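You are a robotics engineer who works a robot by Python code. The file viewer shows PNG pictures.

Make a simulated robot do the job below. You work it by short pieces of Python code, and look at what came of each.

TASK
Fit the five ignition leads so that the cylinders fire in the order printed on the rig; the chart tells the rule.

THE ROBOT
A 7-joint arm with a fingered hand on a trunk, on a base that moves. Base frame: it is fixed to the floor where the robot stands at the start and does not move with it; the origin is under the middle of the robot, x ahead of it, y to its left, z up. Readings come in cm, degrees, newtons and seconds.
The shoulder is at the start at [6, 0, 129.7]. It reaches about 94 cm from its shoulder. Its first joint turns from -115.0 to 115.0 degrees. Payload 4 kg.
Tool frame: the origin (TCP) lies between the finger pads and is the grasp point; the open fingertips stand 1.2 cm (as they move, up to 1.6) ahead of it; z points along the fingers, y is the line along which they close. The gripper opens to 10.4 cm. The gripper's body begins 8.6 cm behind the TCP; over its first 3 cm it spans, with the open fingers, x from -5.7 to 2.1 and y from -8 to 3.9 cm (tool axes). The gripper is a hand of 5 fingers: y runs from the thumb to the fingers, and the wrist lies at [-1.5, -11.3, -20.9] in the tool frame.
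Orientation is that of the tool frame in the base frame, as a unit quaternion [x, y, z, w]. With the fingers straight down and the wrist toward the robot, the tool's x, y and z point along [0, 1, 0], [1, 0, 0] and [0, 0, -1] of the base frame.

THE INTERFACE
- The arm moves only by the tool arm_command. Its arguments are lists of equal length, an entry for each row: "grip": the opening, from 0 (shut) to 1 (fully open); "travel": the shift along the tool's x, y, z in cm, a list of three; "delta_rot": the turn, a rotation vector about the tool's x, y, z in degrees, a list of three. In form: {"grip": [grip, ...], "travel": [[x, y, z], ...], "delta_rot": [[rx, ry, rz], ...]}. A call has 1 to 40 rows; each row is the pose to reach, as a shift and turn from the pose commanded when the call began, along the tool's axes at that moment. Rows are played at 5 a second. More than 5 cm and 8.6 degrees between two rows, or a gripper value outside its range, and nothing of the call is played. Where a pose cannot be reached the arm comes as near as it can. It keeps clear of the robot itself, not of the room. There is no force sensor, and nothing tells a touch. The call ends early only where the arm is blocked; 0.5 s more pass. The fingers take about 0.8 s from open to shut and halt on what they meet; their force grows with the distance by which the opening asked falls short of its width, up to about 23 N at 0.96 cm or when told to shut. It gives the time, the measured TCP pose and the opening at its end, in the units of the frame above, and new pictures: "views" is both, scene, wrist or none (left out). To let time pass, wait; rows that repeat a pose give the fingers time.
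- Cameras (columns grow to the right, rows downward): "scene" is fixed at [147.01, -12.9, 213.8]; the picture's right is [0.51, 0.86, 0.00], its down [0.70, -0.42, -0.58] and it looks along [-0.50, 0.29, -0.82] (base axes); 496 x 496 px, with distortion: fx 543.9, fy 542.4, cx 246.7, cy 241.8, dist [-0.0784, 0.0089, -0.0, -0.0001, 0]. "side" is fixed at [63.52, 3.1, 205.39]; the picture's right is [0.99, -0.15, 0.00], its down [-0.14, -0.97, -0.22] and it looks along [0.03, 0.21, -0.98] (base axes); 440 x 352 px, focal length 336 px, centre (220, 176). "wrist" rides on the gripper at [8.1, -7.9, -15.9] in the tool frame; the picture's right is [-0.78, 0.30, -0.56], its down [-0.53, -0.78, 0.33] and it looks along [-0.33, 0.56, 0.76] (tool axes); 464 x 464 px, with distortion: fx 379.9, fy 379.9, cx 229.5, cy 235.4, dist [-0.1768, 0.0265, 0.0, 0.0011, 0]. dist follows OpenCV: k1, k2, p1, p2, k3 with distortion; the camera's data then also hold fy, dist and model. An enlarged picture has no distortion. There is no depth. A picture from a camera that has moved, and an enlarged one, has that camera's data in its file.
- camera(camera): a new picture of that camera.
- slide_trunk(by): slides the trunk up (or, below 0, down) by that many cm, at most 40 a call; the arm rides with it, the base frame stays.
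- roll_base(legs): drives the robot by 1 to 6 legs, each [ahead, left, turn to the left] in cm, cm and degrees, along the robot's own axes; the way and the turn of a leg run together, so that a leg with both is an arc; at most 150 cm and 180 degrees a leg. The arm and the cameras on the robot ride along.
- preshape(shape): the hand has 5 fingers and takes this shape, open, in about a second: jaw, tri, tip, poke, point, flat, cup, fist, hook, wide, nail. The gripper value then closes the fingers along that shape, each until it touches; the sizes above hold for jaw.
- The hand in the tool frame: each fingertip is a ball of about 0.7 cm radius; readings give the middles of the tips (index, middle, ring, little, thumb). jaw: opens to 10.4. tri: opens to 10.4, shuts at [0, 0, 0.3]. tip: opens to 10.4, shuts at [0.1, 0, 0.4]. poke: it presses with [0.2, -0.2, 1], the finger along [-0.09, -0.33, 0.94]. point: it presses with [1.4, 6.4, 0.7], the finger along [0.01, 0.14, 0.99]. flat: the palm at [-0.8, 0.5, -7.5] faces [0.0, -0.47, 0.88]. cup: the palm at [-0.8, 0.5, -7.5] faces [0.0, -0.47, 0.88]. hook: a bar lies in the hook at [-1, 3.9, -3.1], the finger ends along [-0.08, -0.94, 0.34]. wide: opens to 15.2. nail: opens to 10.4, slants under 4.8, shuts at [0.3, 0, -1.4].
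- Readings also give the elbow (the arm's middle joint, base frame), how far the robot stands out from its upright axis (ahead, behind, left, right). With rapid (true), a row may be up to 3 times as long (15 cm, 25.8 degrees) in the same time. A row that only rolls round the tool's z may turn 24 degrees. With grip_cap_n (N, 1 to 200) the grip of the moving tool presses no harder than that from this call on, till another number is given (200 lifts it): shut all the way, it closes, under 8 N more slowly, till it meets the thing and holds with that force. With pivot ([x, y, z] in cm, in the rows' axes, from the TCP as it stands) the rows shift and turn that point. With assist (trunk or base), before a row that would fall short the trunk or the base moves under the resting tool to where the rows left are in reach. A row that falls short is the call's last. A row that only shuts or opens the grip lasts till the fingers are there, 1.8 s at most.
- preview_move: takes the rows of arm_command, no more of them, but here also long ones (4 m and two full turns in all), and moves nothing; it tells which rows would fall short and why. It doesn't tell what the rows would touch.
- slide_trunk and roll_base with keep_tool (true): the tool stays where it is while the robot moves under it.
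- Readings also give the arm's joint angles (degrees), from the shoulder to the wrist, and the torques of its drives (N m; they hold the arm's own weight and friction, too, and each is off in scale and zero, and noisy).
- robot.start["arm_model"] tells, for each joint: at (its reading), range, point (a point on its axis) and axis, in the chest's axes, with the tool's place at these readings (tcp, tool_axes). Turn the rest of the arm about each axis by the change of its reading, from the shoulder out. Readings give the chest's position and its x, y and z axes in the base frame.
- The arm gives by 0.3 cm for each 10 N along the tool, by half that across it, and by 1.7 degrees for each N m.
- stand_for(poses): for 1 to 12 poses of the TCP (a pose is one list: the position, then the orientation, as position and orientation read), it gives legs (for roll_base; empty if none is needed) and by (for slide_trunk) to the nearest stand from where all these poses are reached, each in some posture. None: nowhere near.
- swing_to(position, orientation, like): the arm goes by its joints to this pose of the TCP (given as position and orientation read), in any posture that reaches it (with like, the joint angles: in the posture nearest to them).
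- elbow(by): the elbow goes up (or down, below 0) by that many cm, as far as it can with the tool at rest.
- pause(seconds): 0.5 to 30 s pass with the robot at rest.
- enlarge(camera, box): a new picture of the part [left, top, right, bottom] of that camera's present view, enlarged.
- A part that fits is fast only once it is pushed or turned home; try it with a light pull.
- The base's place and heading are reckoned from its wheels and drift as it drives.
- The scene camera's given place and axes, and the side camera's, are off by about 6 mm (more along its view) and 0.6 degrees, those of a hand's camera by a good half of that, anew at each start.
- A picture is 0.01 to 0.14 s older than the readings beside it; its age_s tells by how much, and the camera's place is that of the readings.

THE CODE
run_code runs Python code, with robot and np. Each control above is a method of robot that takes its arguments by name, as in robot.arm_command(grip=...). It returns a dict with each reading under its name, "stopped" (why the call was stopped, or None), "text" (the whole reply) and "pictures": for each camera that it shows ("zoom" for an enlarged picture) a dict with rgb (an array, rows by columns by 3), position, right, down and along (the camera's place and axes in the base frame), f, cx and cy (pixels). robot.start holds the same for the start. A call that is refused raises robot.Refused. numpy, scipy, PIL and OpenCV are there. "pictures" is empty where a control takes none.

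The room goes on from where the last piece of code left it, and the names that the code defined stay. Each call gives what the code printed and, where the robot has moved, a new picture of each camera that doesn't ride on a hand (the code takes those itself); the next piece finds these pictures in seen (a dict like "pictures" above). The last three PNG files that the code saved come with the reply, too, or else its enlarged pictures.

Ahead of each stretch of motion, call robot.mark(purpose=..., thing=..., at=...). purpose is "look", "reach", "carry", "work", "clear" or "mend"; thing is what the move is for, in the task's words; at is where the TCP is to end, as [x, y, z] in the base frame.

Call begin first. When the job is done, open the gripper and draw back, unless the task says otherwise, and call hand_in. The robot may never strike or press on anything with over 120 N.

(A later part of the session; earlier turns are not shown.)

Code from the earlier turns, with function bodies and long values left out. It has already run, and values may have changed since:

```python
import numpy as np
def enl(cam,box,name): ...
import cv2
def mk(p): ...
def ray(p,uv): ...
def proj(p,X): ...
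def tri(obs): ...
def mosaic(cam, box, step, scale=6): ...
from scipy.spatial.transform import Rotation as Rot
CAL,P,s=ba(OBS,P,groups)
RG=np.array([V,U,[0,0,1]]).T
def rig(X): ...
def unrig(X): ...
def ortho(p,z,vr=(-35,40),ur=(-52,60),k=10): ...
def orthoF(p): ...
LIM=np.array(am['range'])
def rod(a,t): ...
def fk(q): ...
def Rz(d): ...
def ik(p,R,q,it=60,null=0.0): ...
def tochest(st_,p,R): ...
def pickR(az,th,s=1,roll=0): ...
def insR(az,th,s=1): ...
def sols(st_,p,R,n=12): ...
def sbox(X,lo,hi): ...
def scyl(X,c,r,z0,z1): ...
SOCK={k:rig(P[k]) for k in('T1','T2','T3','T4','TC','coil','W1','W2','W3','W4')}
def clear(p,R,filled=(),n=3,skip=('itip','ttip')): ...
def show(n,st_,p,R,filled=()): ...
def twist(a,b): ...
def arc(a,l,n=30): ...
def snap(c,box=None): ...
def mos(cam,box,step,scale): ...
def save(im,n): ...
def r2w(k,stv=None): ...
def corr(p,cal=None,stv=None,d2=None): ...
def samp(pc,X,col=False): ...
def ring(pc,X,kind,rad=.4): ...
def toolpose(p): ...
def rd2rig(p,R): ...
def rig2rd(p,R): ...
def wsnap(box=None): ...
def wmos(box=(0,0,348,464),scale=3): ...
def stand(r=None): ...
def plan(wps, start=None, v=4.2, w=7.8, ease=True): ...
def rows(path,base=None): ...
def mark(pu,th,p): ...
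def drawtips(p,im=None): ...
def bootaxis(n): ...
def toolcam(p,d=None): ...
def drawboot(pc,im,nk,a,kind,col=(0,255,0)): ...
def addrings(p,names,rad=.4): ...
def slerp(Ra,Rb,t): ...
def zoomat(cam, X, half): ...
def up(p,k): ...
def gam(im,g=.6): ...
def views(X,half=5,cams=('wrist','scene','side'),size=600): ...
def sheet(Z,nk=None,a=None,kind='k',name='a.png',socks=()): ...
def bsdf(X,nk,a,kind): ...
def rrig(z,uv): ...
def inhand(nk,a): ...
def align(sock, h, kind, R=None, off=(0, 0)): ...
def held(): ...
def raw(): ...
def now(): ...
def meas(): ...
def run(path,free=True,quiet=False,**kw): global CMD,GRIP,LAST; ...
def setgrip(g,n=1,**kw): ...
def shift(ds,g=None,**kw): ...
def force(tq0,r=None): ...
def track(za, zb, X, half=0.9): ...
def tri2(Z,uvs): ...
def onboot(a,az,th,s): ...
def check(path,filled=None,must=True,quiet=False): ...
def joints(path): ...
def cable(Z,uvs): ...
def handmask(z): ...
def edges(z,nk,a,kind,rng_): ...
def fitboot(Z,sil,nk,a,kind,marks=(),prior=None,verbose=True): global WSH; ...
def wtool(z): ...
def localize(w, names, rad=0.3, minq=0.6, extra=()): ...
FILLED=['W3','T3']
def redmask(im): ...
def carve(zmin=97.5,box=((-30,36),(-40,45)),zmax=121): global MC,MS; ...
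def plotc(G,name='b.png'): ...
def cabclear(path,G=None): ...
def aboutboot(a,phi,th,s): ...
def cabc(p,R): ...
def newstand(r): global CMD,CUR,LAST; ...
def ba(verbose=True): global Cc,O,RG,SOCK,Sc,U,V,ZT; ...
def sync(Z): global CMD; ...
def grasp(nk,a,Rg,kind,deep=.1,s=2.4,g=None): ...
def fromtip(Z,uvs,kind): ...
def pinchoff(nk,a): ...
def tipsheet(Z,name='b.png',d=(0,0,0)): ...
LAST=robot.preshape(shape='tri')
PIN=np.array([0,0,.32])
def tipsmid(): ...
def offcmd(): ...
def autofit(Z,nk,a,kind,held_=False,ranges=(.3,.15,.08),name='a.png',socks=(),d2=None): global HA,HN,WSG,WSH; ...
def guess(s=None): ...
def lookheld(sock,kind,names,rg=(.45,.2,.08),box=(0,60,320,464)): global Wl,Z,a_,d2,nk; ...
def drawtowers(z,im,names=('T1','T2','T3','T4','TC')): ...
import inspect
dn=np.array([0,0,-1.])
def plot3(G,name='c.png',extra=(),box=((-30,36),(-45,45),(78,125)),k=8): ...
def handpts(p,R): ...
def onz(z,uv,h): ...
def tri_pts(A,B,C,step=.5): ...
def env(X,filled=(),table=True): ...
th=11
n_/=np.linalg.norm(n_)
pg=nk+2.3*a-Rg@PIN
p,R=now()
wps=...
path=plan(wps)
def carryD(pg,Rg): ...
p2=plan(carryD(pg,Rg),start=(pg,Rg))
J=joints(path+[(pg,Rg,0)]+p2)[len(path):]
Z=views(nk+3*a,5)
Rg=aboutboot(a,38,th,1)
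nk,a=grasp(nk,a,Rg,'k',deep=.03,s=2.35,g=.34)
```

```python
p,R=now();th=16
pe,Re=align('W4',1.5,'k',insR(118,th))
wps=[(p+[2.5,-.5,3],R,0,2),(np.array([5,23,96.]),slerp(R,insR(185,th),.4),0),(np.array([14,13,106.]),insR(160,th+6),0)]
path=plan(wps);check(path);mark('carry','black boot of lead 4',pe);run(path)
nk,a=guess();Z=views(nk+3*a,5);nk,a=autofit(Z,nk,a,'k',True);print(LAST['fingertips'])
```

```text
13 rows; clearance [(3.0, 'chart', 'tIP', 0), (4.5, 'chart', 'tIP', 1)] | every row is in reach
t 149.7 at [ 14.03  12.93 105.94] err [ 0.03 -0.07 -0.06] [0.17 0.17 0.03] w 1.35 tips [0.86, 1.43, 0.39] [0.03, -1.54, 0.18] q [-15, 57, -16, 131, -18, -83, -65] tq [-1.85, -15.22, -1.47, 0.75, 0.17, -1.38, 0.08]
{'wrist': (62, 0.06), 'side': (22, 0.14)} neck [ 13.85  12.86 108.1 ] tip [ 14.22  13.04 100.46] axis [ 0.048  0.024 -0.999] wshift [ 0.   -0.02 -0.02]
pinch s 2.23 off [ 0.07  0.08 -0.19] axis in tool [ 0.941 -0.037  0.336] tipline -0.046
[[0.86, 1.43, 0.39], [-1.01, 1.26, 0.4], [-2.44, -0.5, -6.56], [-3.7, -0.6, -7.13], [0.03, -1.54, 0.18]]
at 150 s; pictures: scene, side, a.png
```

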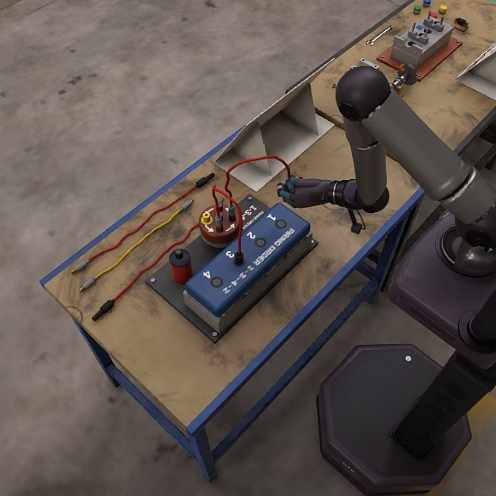

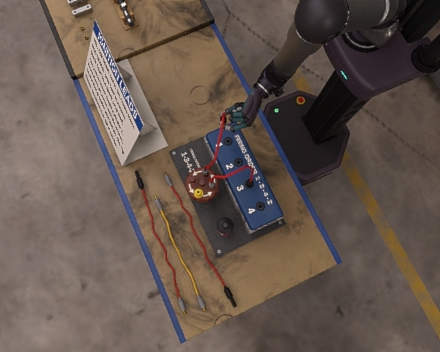

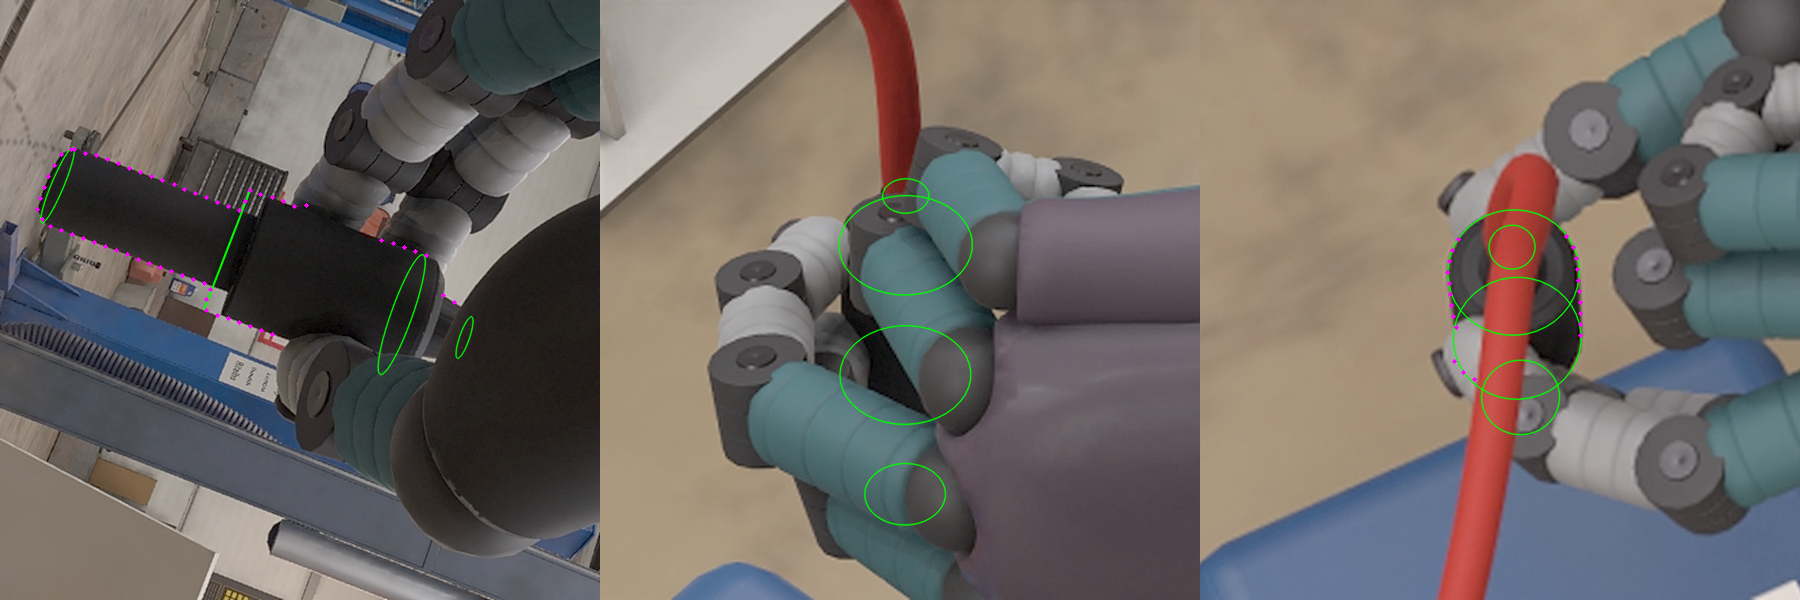

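```python
th=21
pe,Re=align('W4',1.3,'k',insR(116,th))
wps=[(np.array([19.5,0,109.5]),insR(137,th),0),(np.array([19,-10,108.]),insR(122,th),0),(pe+[.4,0,3],Re,0),(pe,Re,0,2)]
path=plan(wps);check(path);run(path);TQ0=np.array(LAST['joint torques'])
nk,a=held();Z=views(nk+4.5*a,5.5);nk,a=autofit(Z,nk,a,'k',True,ranges=(.5,.3,.15,.08),socks=('W4',));print(LAST['fingertips'])
```

```text
12 rows; clearance [(5.7, 'cover', 'iDIP', 11), (6.2, 'cover', 'iDIP', 10)] | every row is in reach
t 153.5 at [ 14.59 -15.6   99.42] err [0.02 0.12 0.08] [ 0.1  -0.11  0.27] w 1.29 tips [0.89, 1.29, 0.45] [-0.05, -1.45, 0.21] q [-51, 77, 12, 75, 80, -82, -107] tq [-1.35, -21.76, 0.42, -3.53, -0.84, -1.13, 0.04]
{'wrist': (56, 0.11), 'scene': (16, 0.37), 'side': (12, 0.08)} neck [ 14.53 -15.66 101.64] tip [ 14.83 -15.62  93.99] axis [ 0.039  0.006 -0.999] wshift [-0.01 -0.03 -0.01]
tip - W4 [0.35 0.12 1.48]
pinch s 2.29 off [ 0.12  0.03 -0.35] axis in tool [ 0.943 -0.074  0.326] tipline -0.051
[[0.89, 1.29, 0.45], [-1.01, 1.26, 0.4], [-2.44, -0.5, -6.56], [-3.7, -0.6, -7.13], [-0.05, -1.45, 0.21]]
at 154 s; pictures: scene, side, a.png
```

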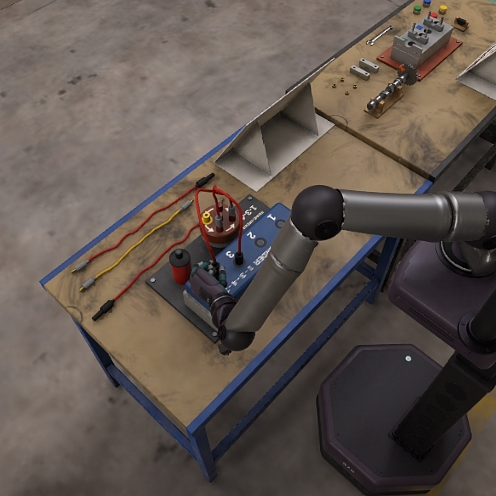

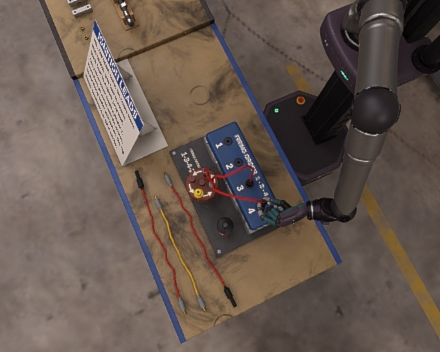

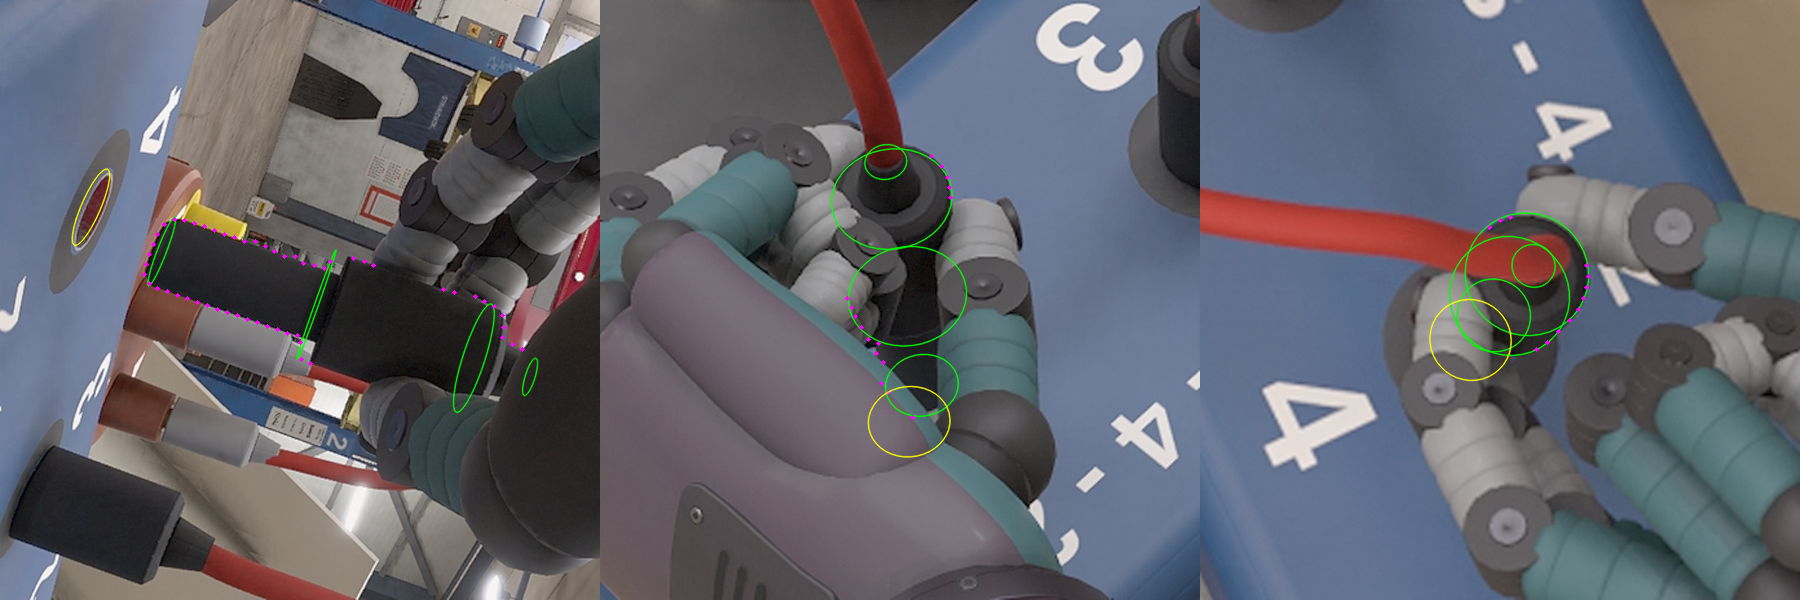

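```python
Zg=views(np.array([2.55,0,94.5]),4,cams=('wrist',),size=900);Zw=views(SOCK['W4']+[0,0,1.5],3,cams=('wrist',),size=900)
im=gam(Zg['wrist']['rgb']).copy()
im2=drawboot(corr(Zw['wrist']),gam(Zw['wrist']['rgb']).copy(),unrig(nk),RG@a,'k')
t=np.linspace(0,6.3,60)
for rr in(.78,1.62):cv2.polylines(im2,[(proj(corr(Zw['wrist']),P['W4']+rr*np.c_[np.cos(t),np.sin(t),0*t])*16).astype(np.int32)],True,(255,255,0),1,cv2.LINE_AA,4)
save(np.hstack([im,im2]),'b.png')
Z2={c:Z[c] for c in('wrist','side')}
nk2,a2=autofit(Z2,nk,a,'k',True,ranges=(.15,.08),socks=('W4',))
print(tri2(Z,{'scene':(284,157),'side':(333,266)}))
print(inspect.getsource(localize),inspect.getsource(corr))
```

```text
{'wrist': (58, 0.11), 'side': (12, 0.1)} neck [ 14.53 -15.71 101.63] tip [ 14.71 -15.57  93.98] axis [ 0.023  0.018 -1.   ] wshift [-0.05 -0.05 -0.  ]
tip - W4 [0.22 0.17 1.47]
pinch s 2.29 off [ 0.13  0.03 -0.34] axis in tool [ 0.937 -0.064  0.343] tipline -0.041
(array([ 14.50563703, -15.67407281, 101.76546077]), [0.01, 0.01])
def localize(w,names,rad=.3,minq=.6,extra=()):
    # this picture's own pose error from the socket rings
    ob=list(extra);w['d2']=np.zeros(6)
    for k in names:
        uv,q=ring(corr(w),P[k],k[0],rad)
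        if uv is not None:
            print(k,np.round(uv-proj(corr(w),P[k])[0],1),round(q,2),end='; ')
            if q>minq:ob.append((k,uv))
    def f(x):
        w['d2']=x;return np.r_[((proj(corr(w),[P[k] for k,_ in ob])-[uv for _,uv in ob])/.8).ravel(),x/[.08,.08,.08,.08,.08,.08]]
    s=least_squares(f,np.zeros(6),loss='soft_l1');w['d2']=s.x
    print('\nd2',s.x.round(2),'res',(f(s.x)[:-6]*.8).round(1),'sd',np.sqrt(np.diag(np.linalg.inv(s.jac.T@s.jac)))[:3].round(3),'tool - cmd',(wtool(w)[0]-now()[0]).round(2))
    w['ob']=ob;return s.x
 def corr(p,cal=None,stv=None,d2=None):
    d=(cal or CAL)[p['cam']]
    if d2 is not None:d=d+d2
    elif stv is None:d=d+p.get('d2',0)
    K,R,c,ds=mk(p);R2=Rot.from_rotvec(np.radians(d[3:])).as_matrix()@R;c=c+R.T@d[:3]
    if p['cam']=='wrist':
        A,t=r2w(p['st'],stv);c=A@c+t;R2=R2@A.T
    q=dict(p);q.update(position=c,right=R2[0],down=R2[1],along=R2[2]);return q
at 154 s; pictures: b.png, a.png
```

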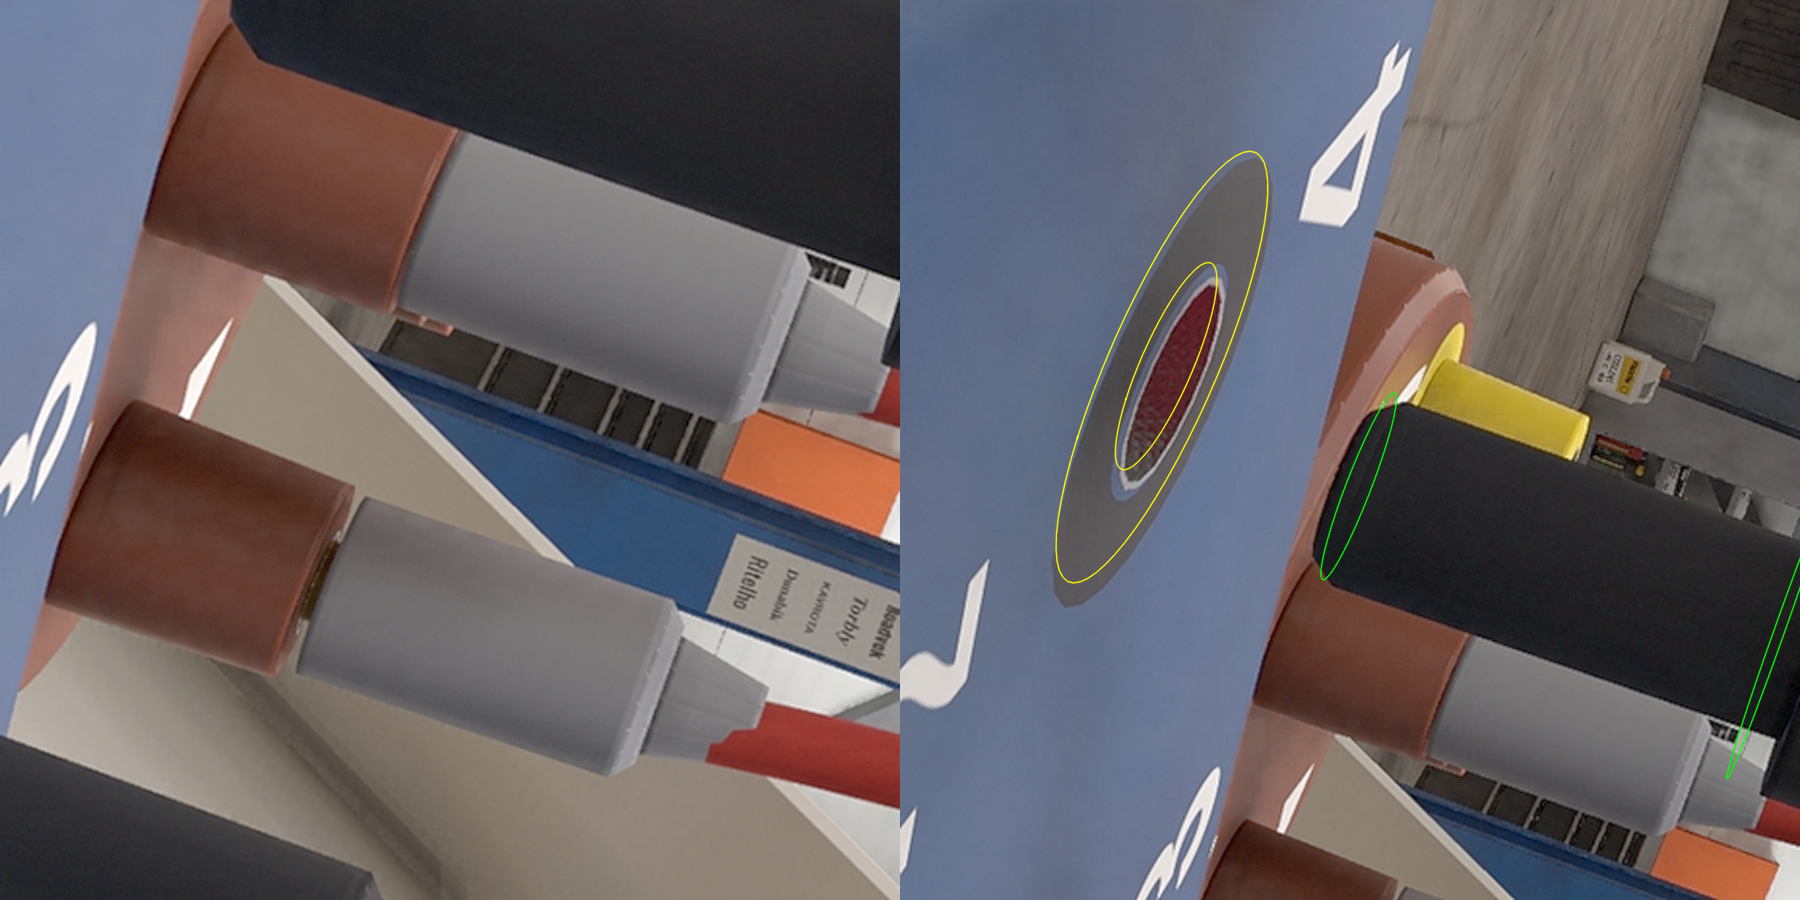

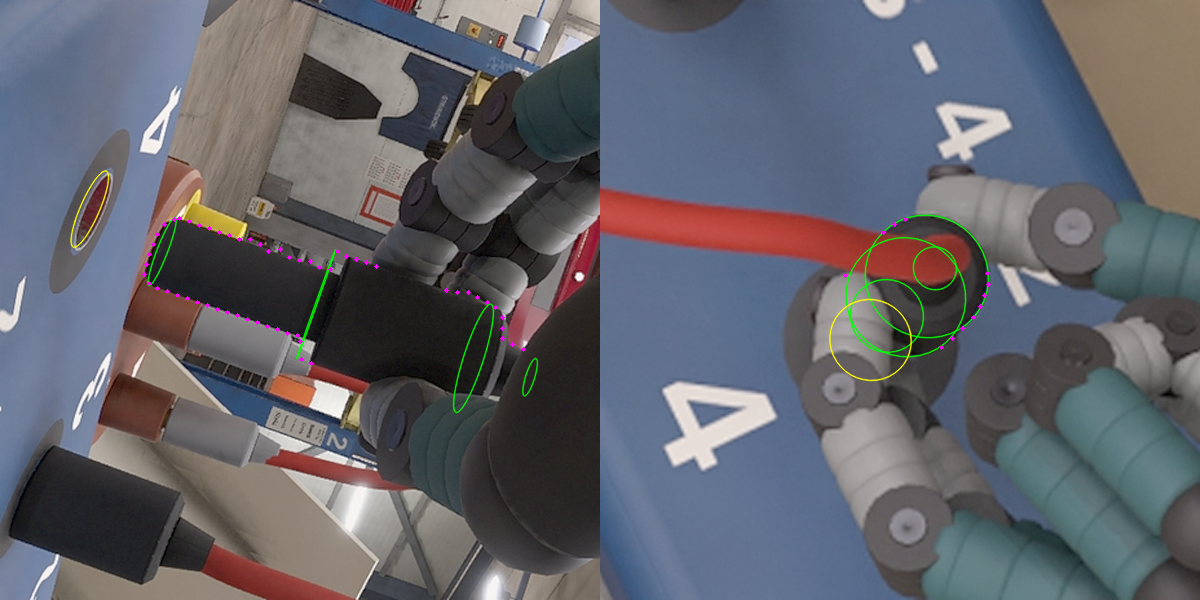

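```python
w=Zw['wrist'];d2=localize(w,[],extra=[('W4',np.array([273.5,385.]))])
nk2,a2=autofit(Z2,nk,a,'k',True,ranges=(.15,.08),socks=('W4',),d2=d2)
c,d=rrig(w,(273.5,385));print(d, RG.T@corr(w)['down'],RG.T@corr(w)['right'])
pe,Re=align('W4',.4,'k');print(pe-now()[0],np.degrees(Rot.from_matrix(Re@now()[1].T).as_rotvec()))
```

```text
d2 [-0.04 -0.13 -0.01 -0.02  0.01 -0.01] res [-0. -0.] sd [0.038 0.03  0.078] tool - cmd [-0.07 -0.01 -0.05]
{'wrist': (57, 0.11), 'side': (12, 0.11)} neck [ 14.54 -15.73 101.54] tip [ 14.65 -15.56  93.89] axis [ 0.014  0.021 -1.   ] wshift [0.   0.01 0.  ]
tip - W4 [0.16 0.18 1.38]
pinch s 2.29 off [ 0.12  0.03 -0.31] axis in tool [ 0.935 -0.058  0.35 ] tipline -0.034
[-0.75279406  0.62027091 -0.22037491] [0.49060276 0.79296677 0.36126533] [-0.12562477 -0.34589342  0.92982587]
[-0.08251226 -0.06176289 -0.97744423] [-1.20810185e+00  8.14293992e-01  1.35669625e-15]
at 154 s; pictures: a.png
```

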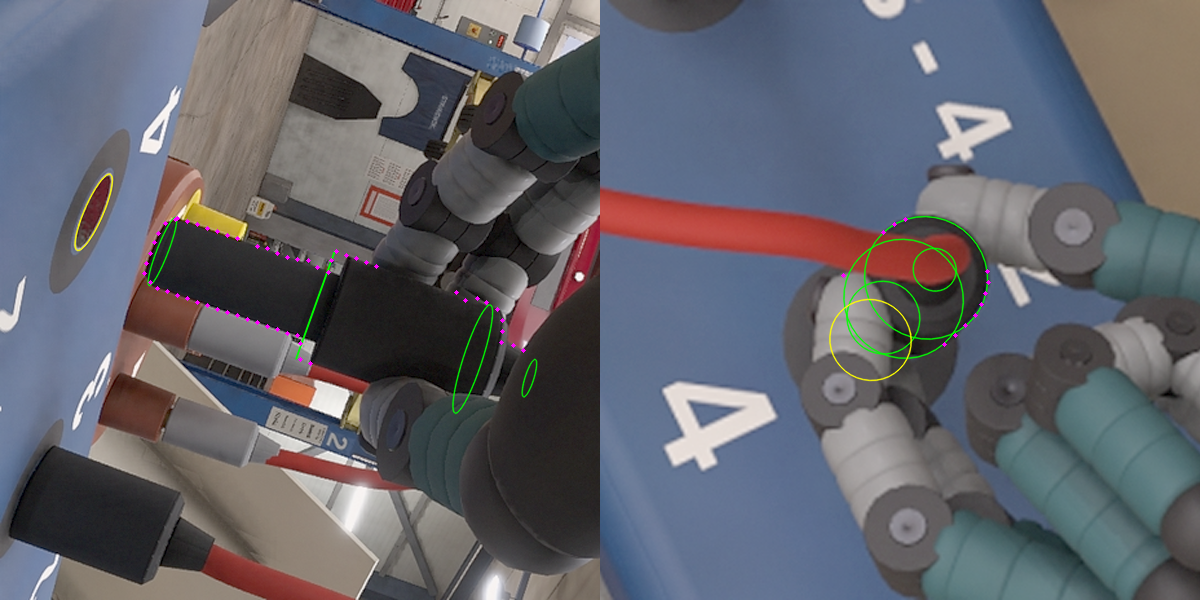

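```python
mark('work','black boot of lead 4 into well 4',pe+[0,0,-3.6])
run([(pe+[0,0,.3],Re,0),(pe,Re,0),(pe+[0,0,-.5],Re,0),(pe+[0,0,-1.0],Re,0)],free=False);print(force(TQ0))
nk,a=held();Z=views(nk+5.5*a,4.5);sheet(Z,nk,a,'k',socks=('W4',))
```

```text
t 154.8 at [ 14.45 -15.76  97.39] err [-0.05 -0.01  0.  ] [0.31 0.2  0.04] w 1.3 tips [0.89, 1.29, 0.45] [-0.05, -1.45, 0.21] q [-52, 80, 12, 72, 80, -82, -105] tq [-1.68, -21.88, -0.06, -2.96, -0.95, -0.99, 0.15]
[0.5 0.3 0.6]
at 155 s; pictures: scene, side, a.png
```

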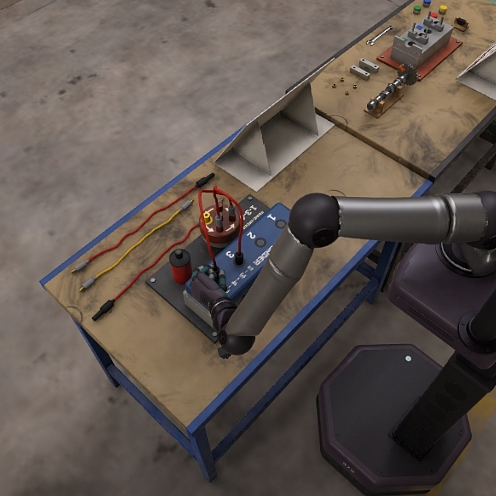

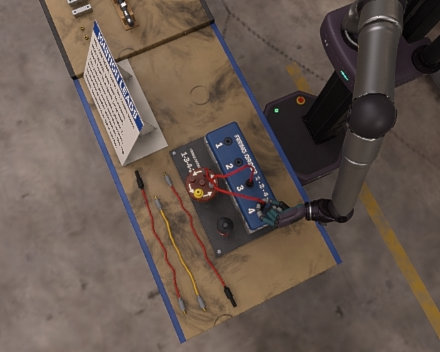

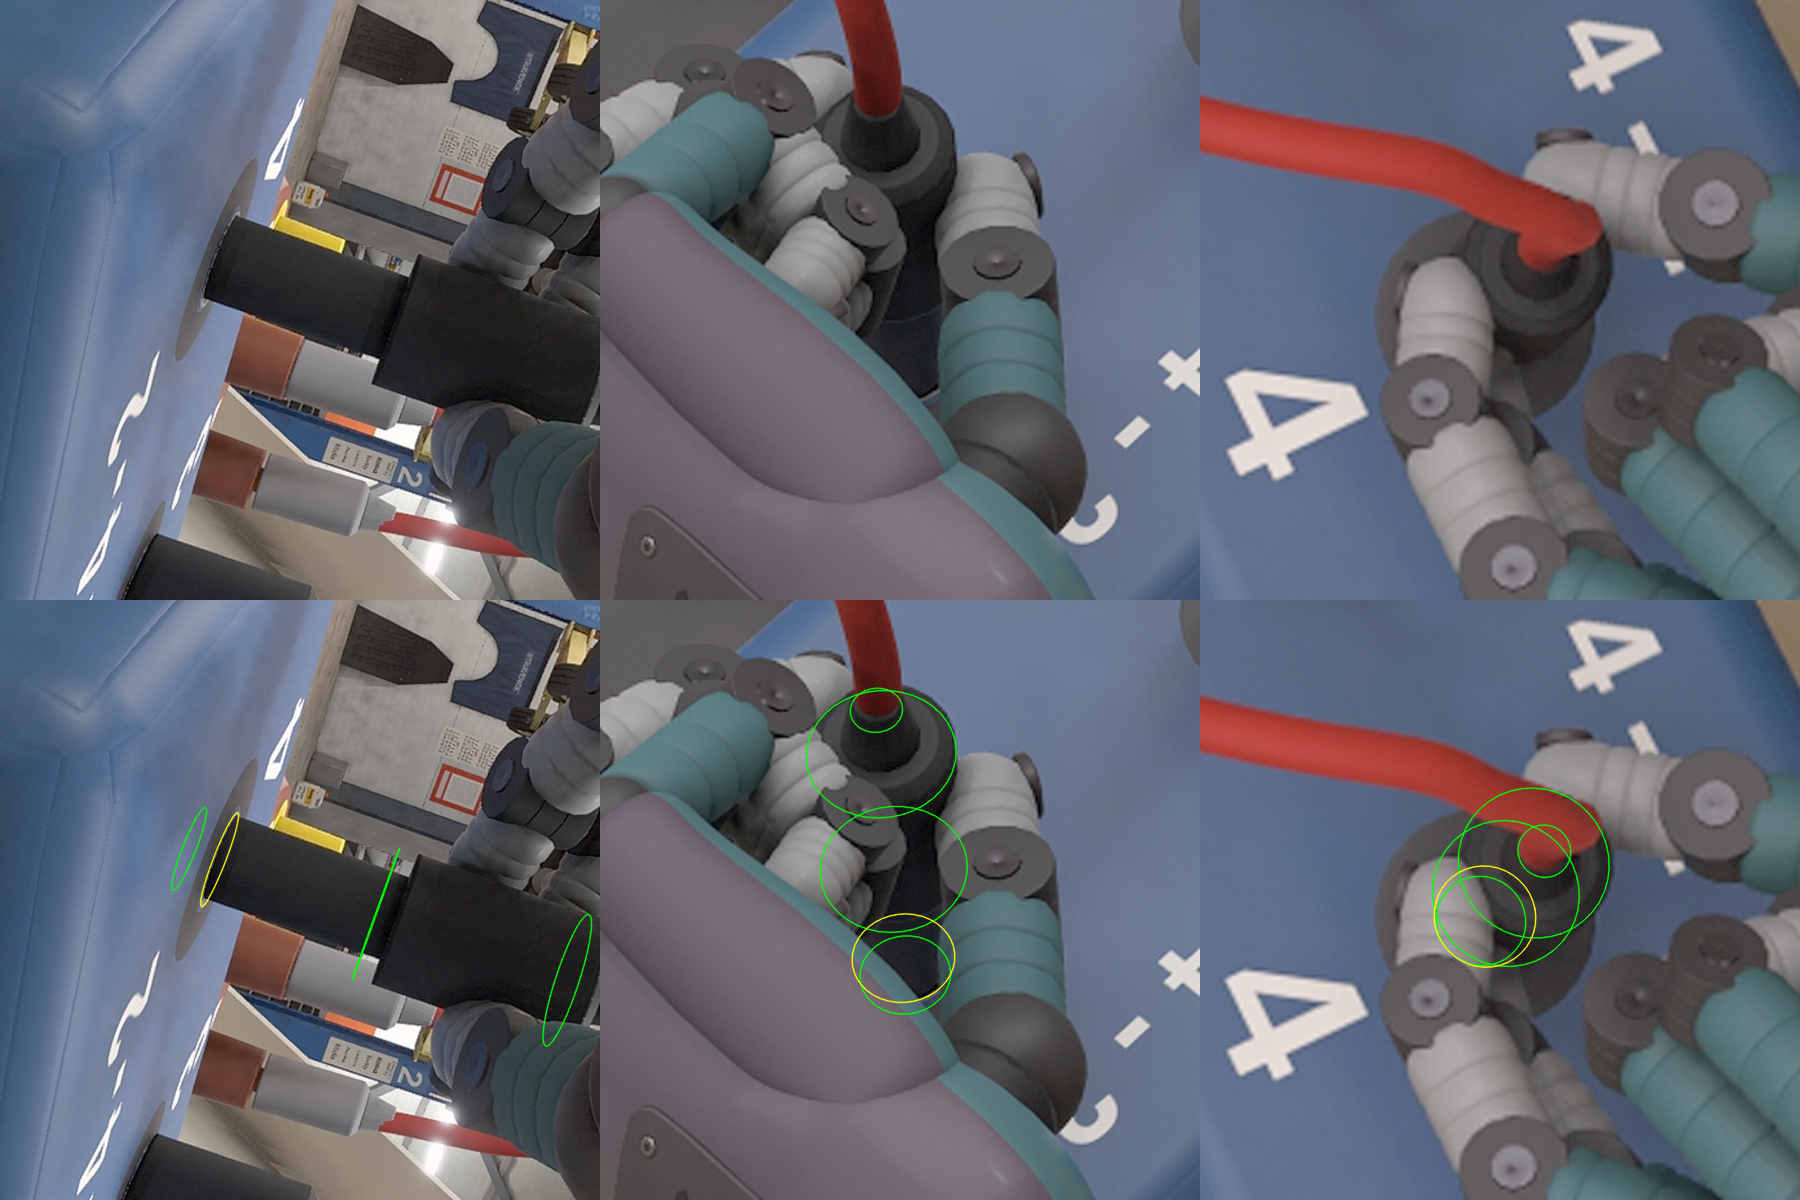

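```python
shift([[0,0,-.8],[0,0,-1.6],[0,0,-2.3],[0,0,-2.9],[0,0,-3.4],[0,0,-3.8]]);print(force(TQ0))
nk=SOCK['W4']+[0,0,4.45];Z=views(nk+3*dn,4.5);sheet(Z,nk,dn,'k',socks=('W4',));print(LAST['fingertips'])
```

```text
t 156.5 at [ 14.49 -15.85  94.28] err [-0.   -0.1   0.69] [ 0.04  0.84 -0.19] w 1.48 tips [0.83, 1.24, 0.35] [-0.49, -1.48, 0.29] q [-52, 85, 11, 68, 79, -82, -104] tq [-1.81, -13.16, 2.62, -0.16, 0.63, 2.86, 0.54]
[ 1.8  1.5 18.7]
[[0.83, 1.24, 0.35], [-1.06, 1.25, 0.27], [-2.44, -0.5, -6.56], [-3.7, -0.6, -7.13], [-0.49, -1.48, 0.29]]
at 157 s; pictures: scene, side, a.png
```

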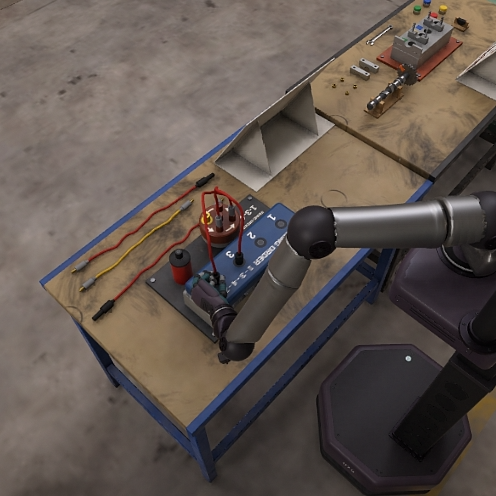

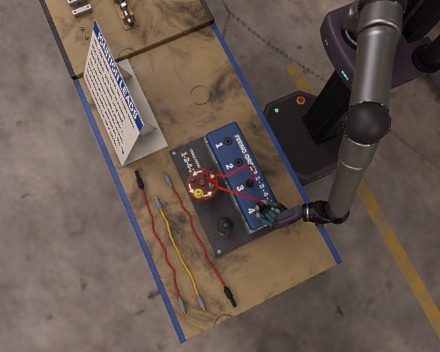

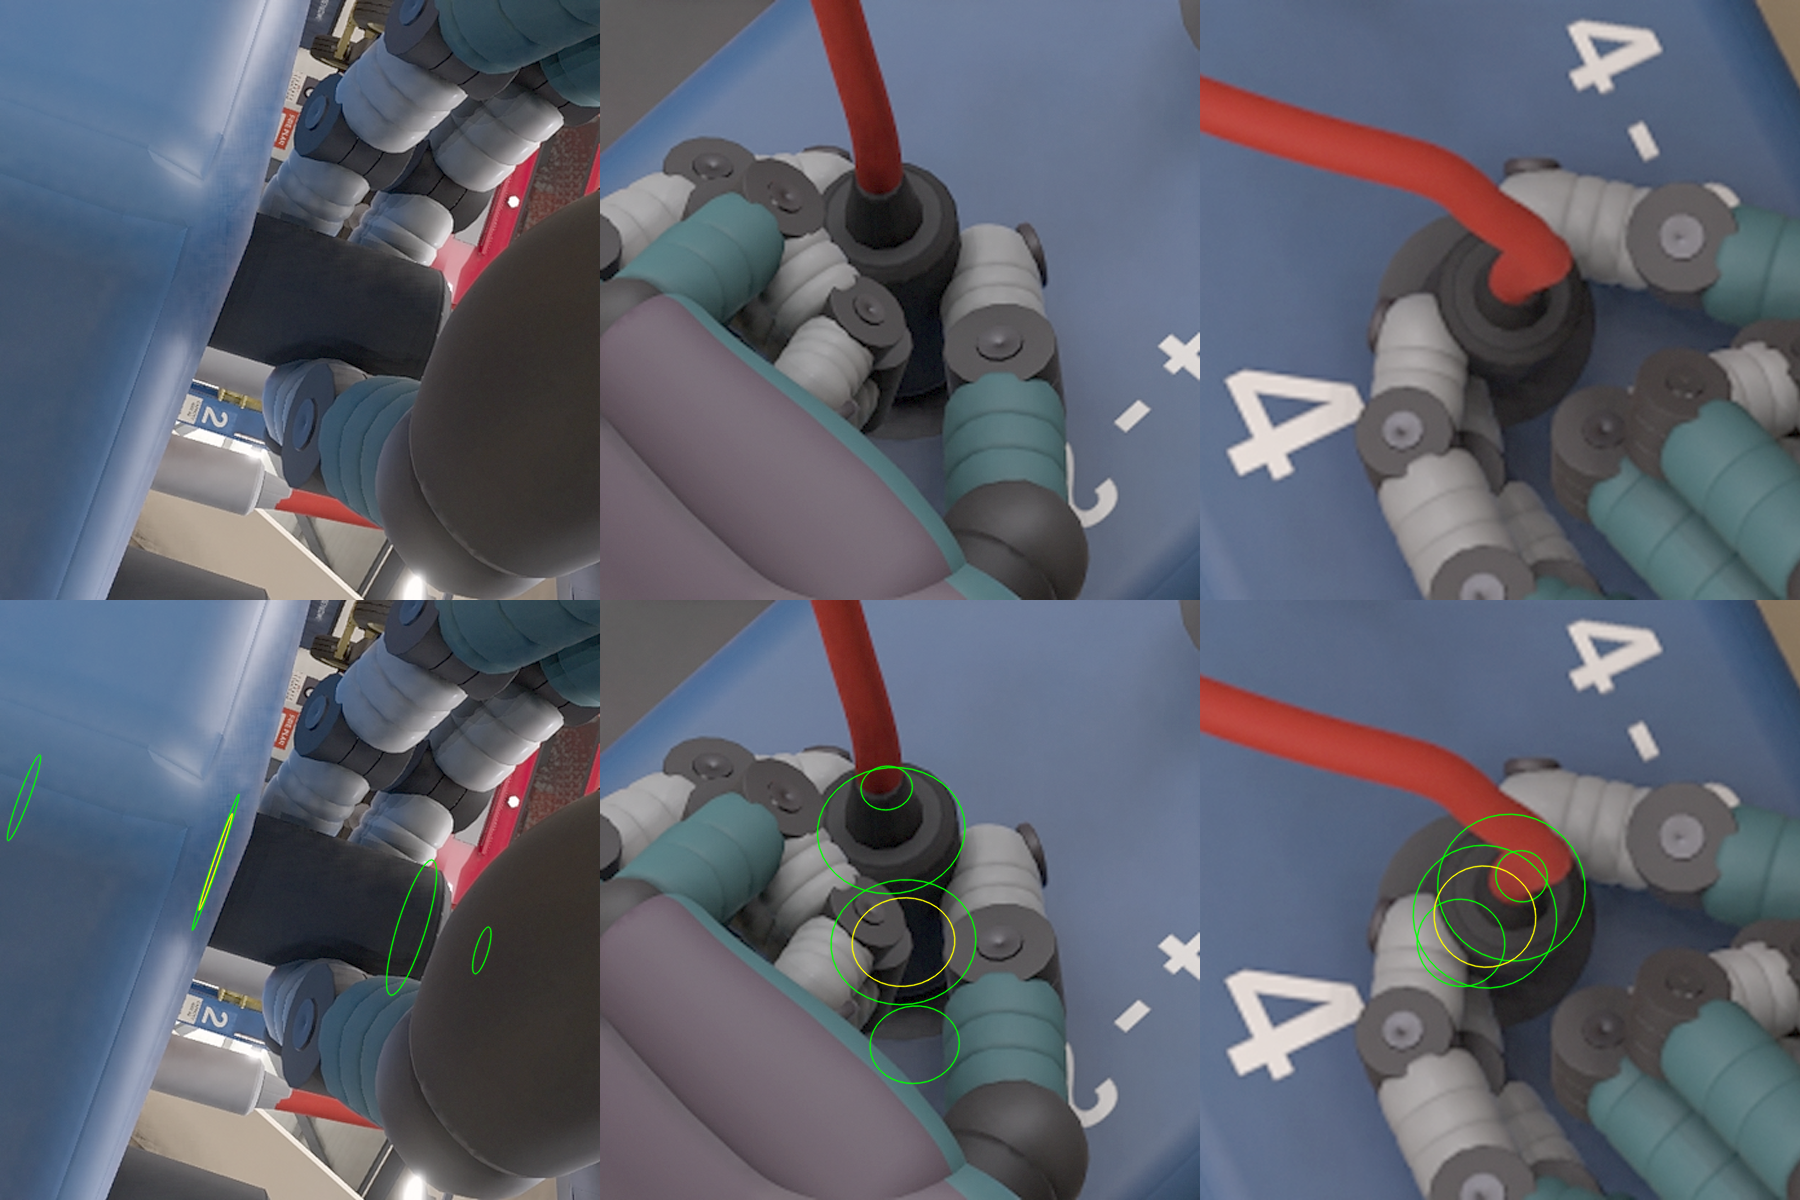

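```python
shift([[0,0,-.3]]);print(force(TQ0))
Z=views(nk+2*dn,3.5);sheet(Z,nk,dn,'k',socks=('W4',),name='b.png')
shift([[0,0,.8],[0,0,1.55]]);print(force(TQ0))
Z=views(nk+2*dn,3.5);sheet(Z,nk,dn,'k',socks=('W4',));print(LAST['fingertips'])
```

```text
t 157.1 at [ 14.45 -15.89  94.18] err [-0.05 -0.14  0.89] [ 0.09  0.91 -0.15] w 1.48 tips [0.83, 1.24, 0.35] [-0.49, -1.48, 0.29] q [-52, 86, 11, 67, 79, -82, -104] tq [-2.13, -12.98, 3.1, -0.96, 0.59, 3.19, 0.54]
[ 2.2  2.6 19.6]
t 158.1 at [ 14.48 -15.75  94.55] err [-0.02  0.   -0.29] [ 0.06 -0.24 -0.08] w 1.32 tips [0.97, 1.32, 0.38] [-0.04, -1.51, 0.15] q [-52, 84, 12, 69, 79, -81, -104] tq [-0.77, -28.84, -1.6, -4.84, -1.84, -3.4, -0.2]
[  0.1  -1.  -10.9]
[[0.97, 1.32, 0.38], [-0.71, 1.26, 0.3], [-2.44, -0.5, -6.56], [-3.7, -0.6, -7.13], [-0.04, -1.51, 0.15]]
at 158 s; pictures: scene, side, b.png, a.png
```

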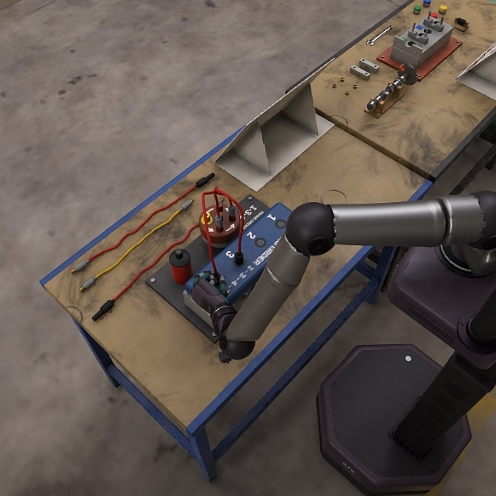

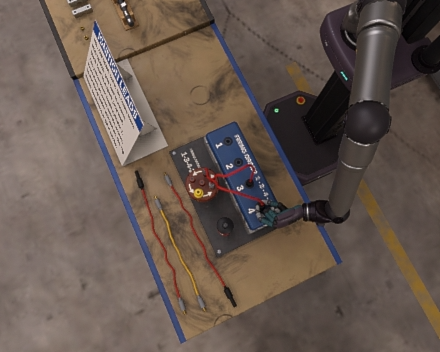

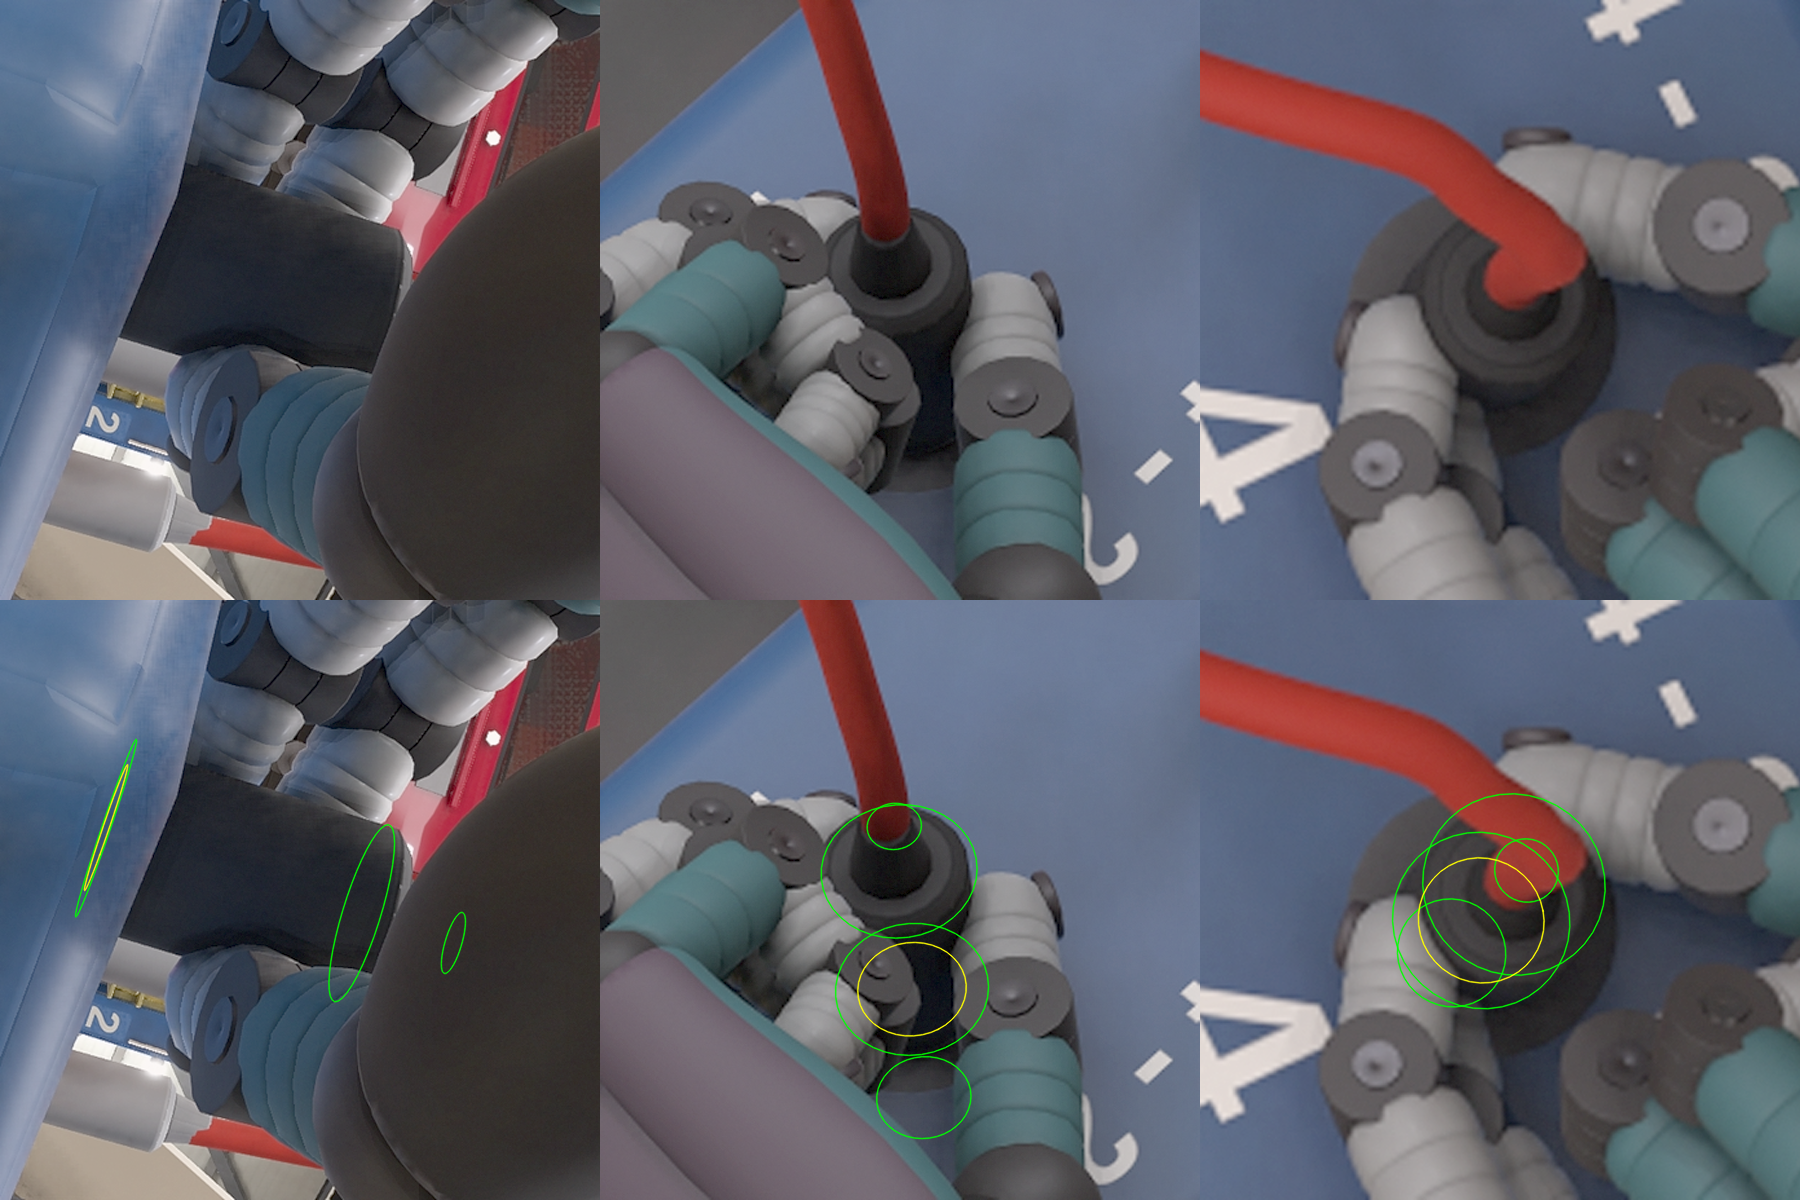

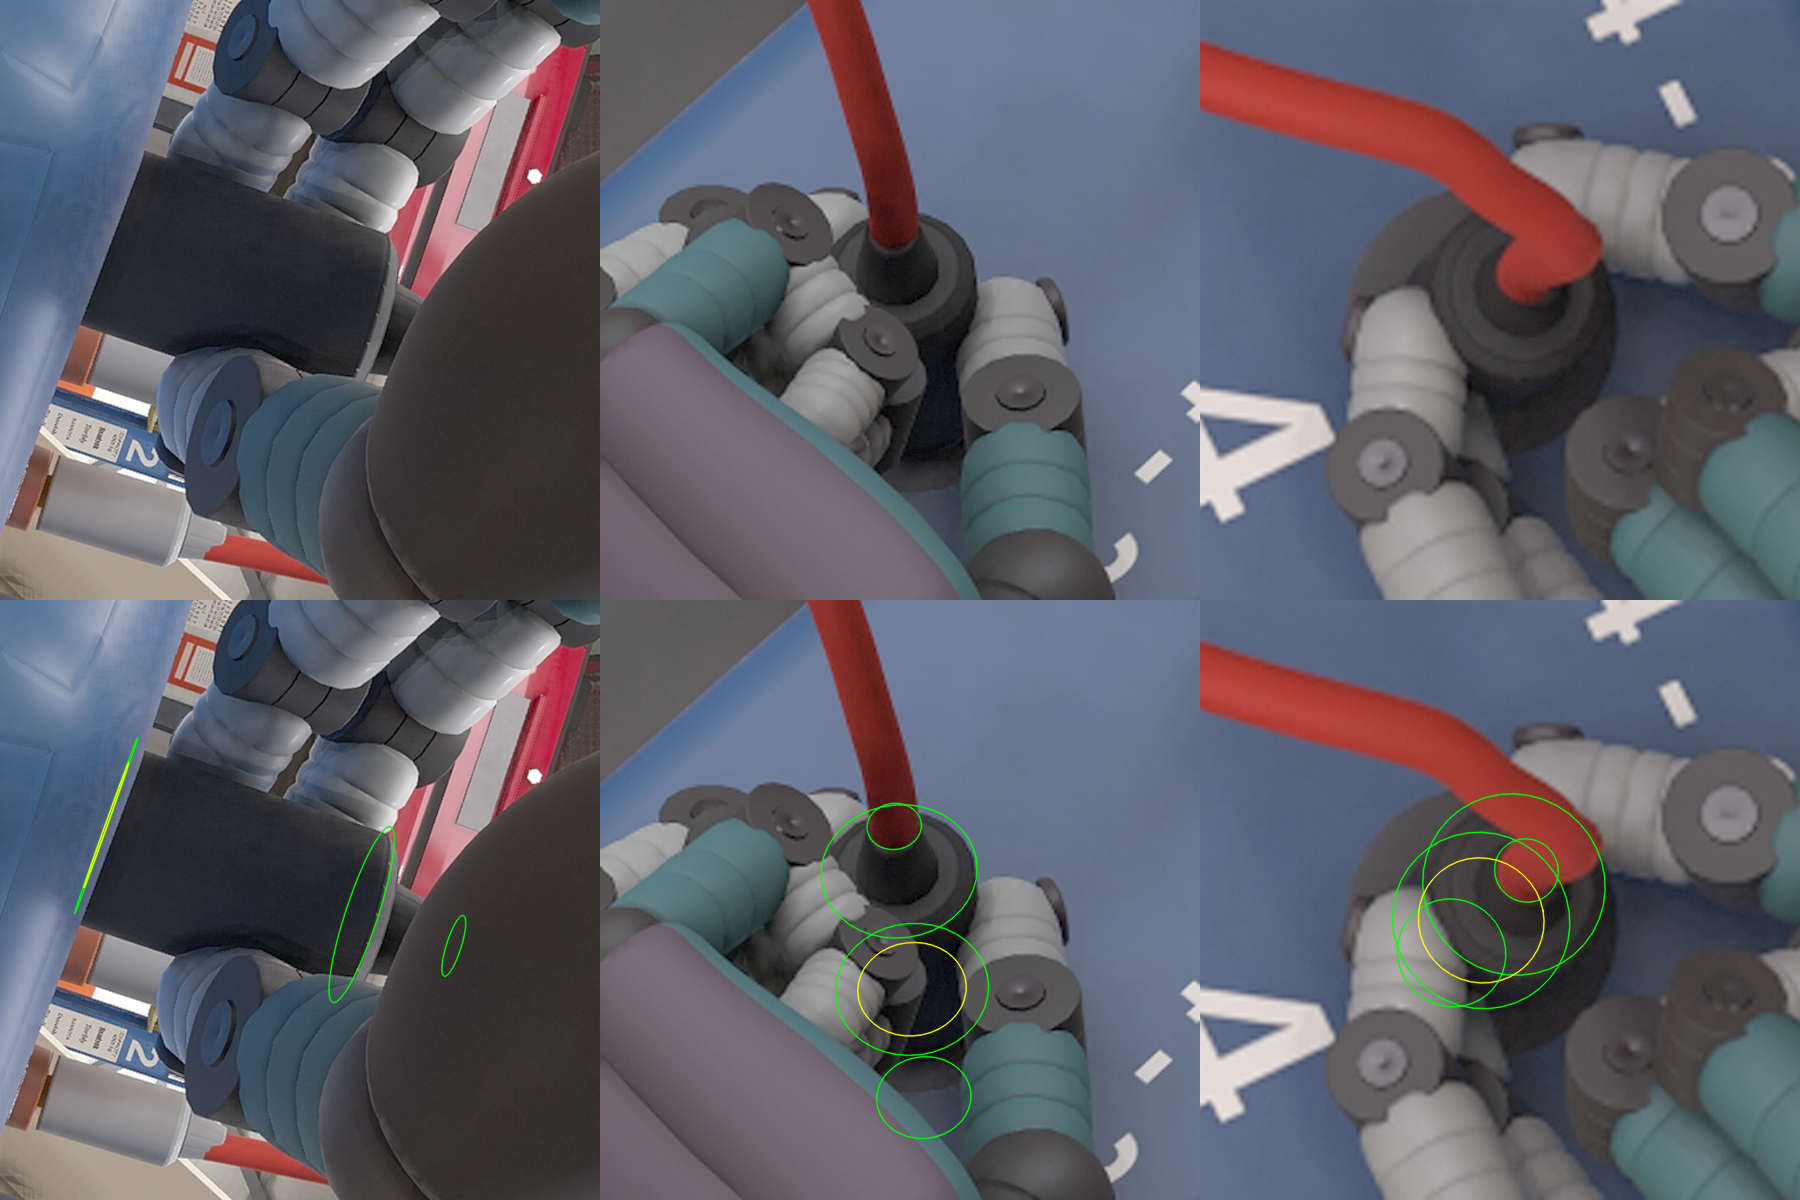

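```python
p,R=now();mark('clear','lead 4 black boot in well 4',p-4*R[:,2]+[0,0,.6])
run([(p+[0,0,-.3],R,0),(p+[0,0,-.3],R,.35),(p-1.5*R[:,2],R,.35),(p-3.3*R[:,2]+[0,0,.4],R,.35),(p-4*R[:,2]+[0,0,.6],R,.35)],free=False)
FILLED.append('W4')
Z=views(SOCK['T4']+[0,0,2],4,cams=('scene','side'));sheet(Z,SOCK['T4']+[0,0,4.35],dn,'g')
Zg=views(np.array([2.55,0,94.5]),4.5,cams=('wrist',),size=900);Zw=views(np.array([14.5,-12,94]),5,cams=('wrist',),size=900)
save(np.hstack([gam(Zg['wrist']['rgb']),gam(Zw['wrist']['rgb'])]),'b.png')
Zc=views(np.array([7,-5,103.]),17,cams=('scene','side'),size=900);sheet(Zc,name='c.png')
```

```text
t 160.5 at [ 16.33 -19.13  96.7 ] err [ 0.11 -0.05 -0.13] [ 0.09 -0.12  0.  ] w 3.79 tips [0.93, 2.42, 0.35] [0.07, -2.64, 0.34] q [-54, 83, 14, 66, 82, -84, -108] tq [-1.9, -22.58, 0.51, -3.4, -0.72, -1.17, 0.12]
at 160 s; pictures: scene, side, a.png, b.png, c.png
```

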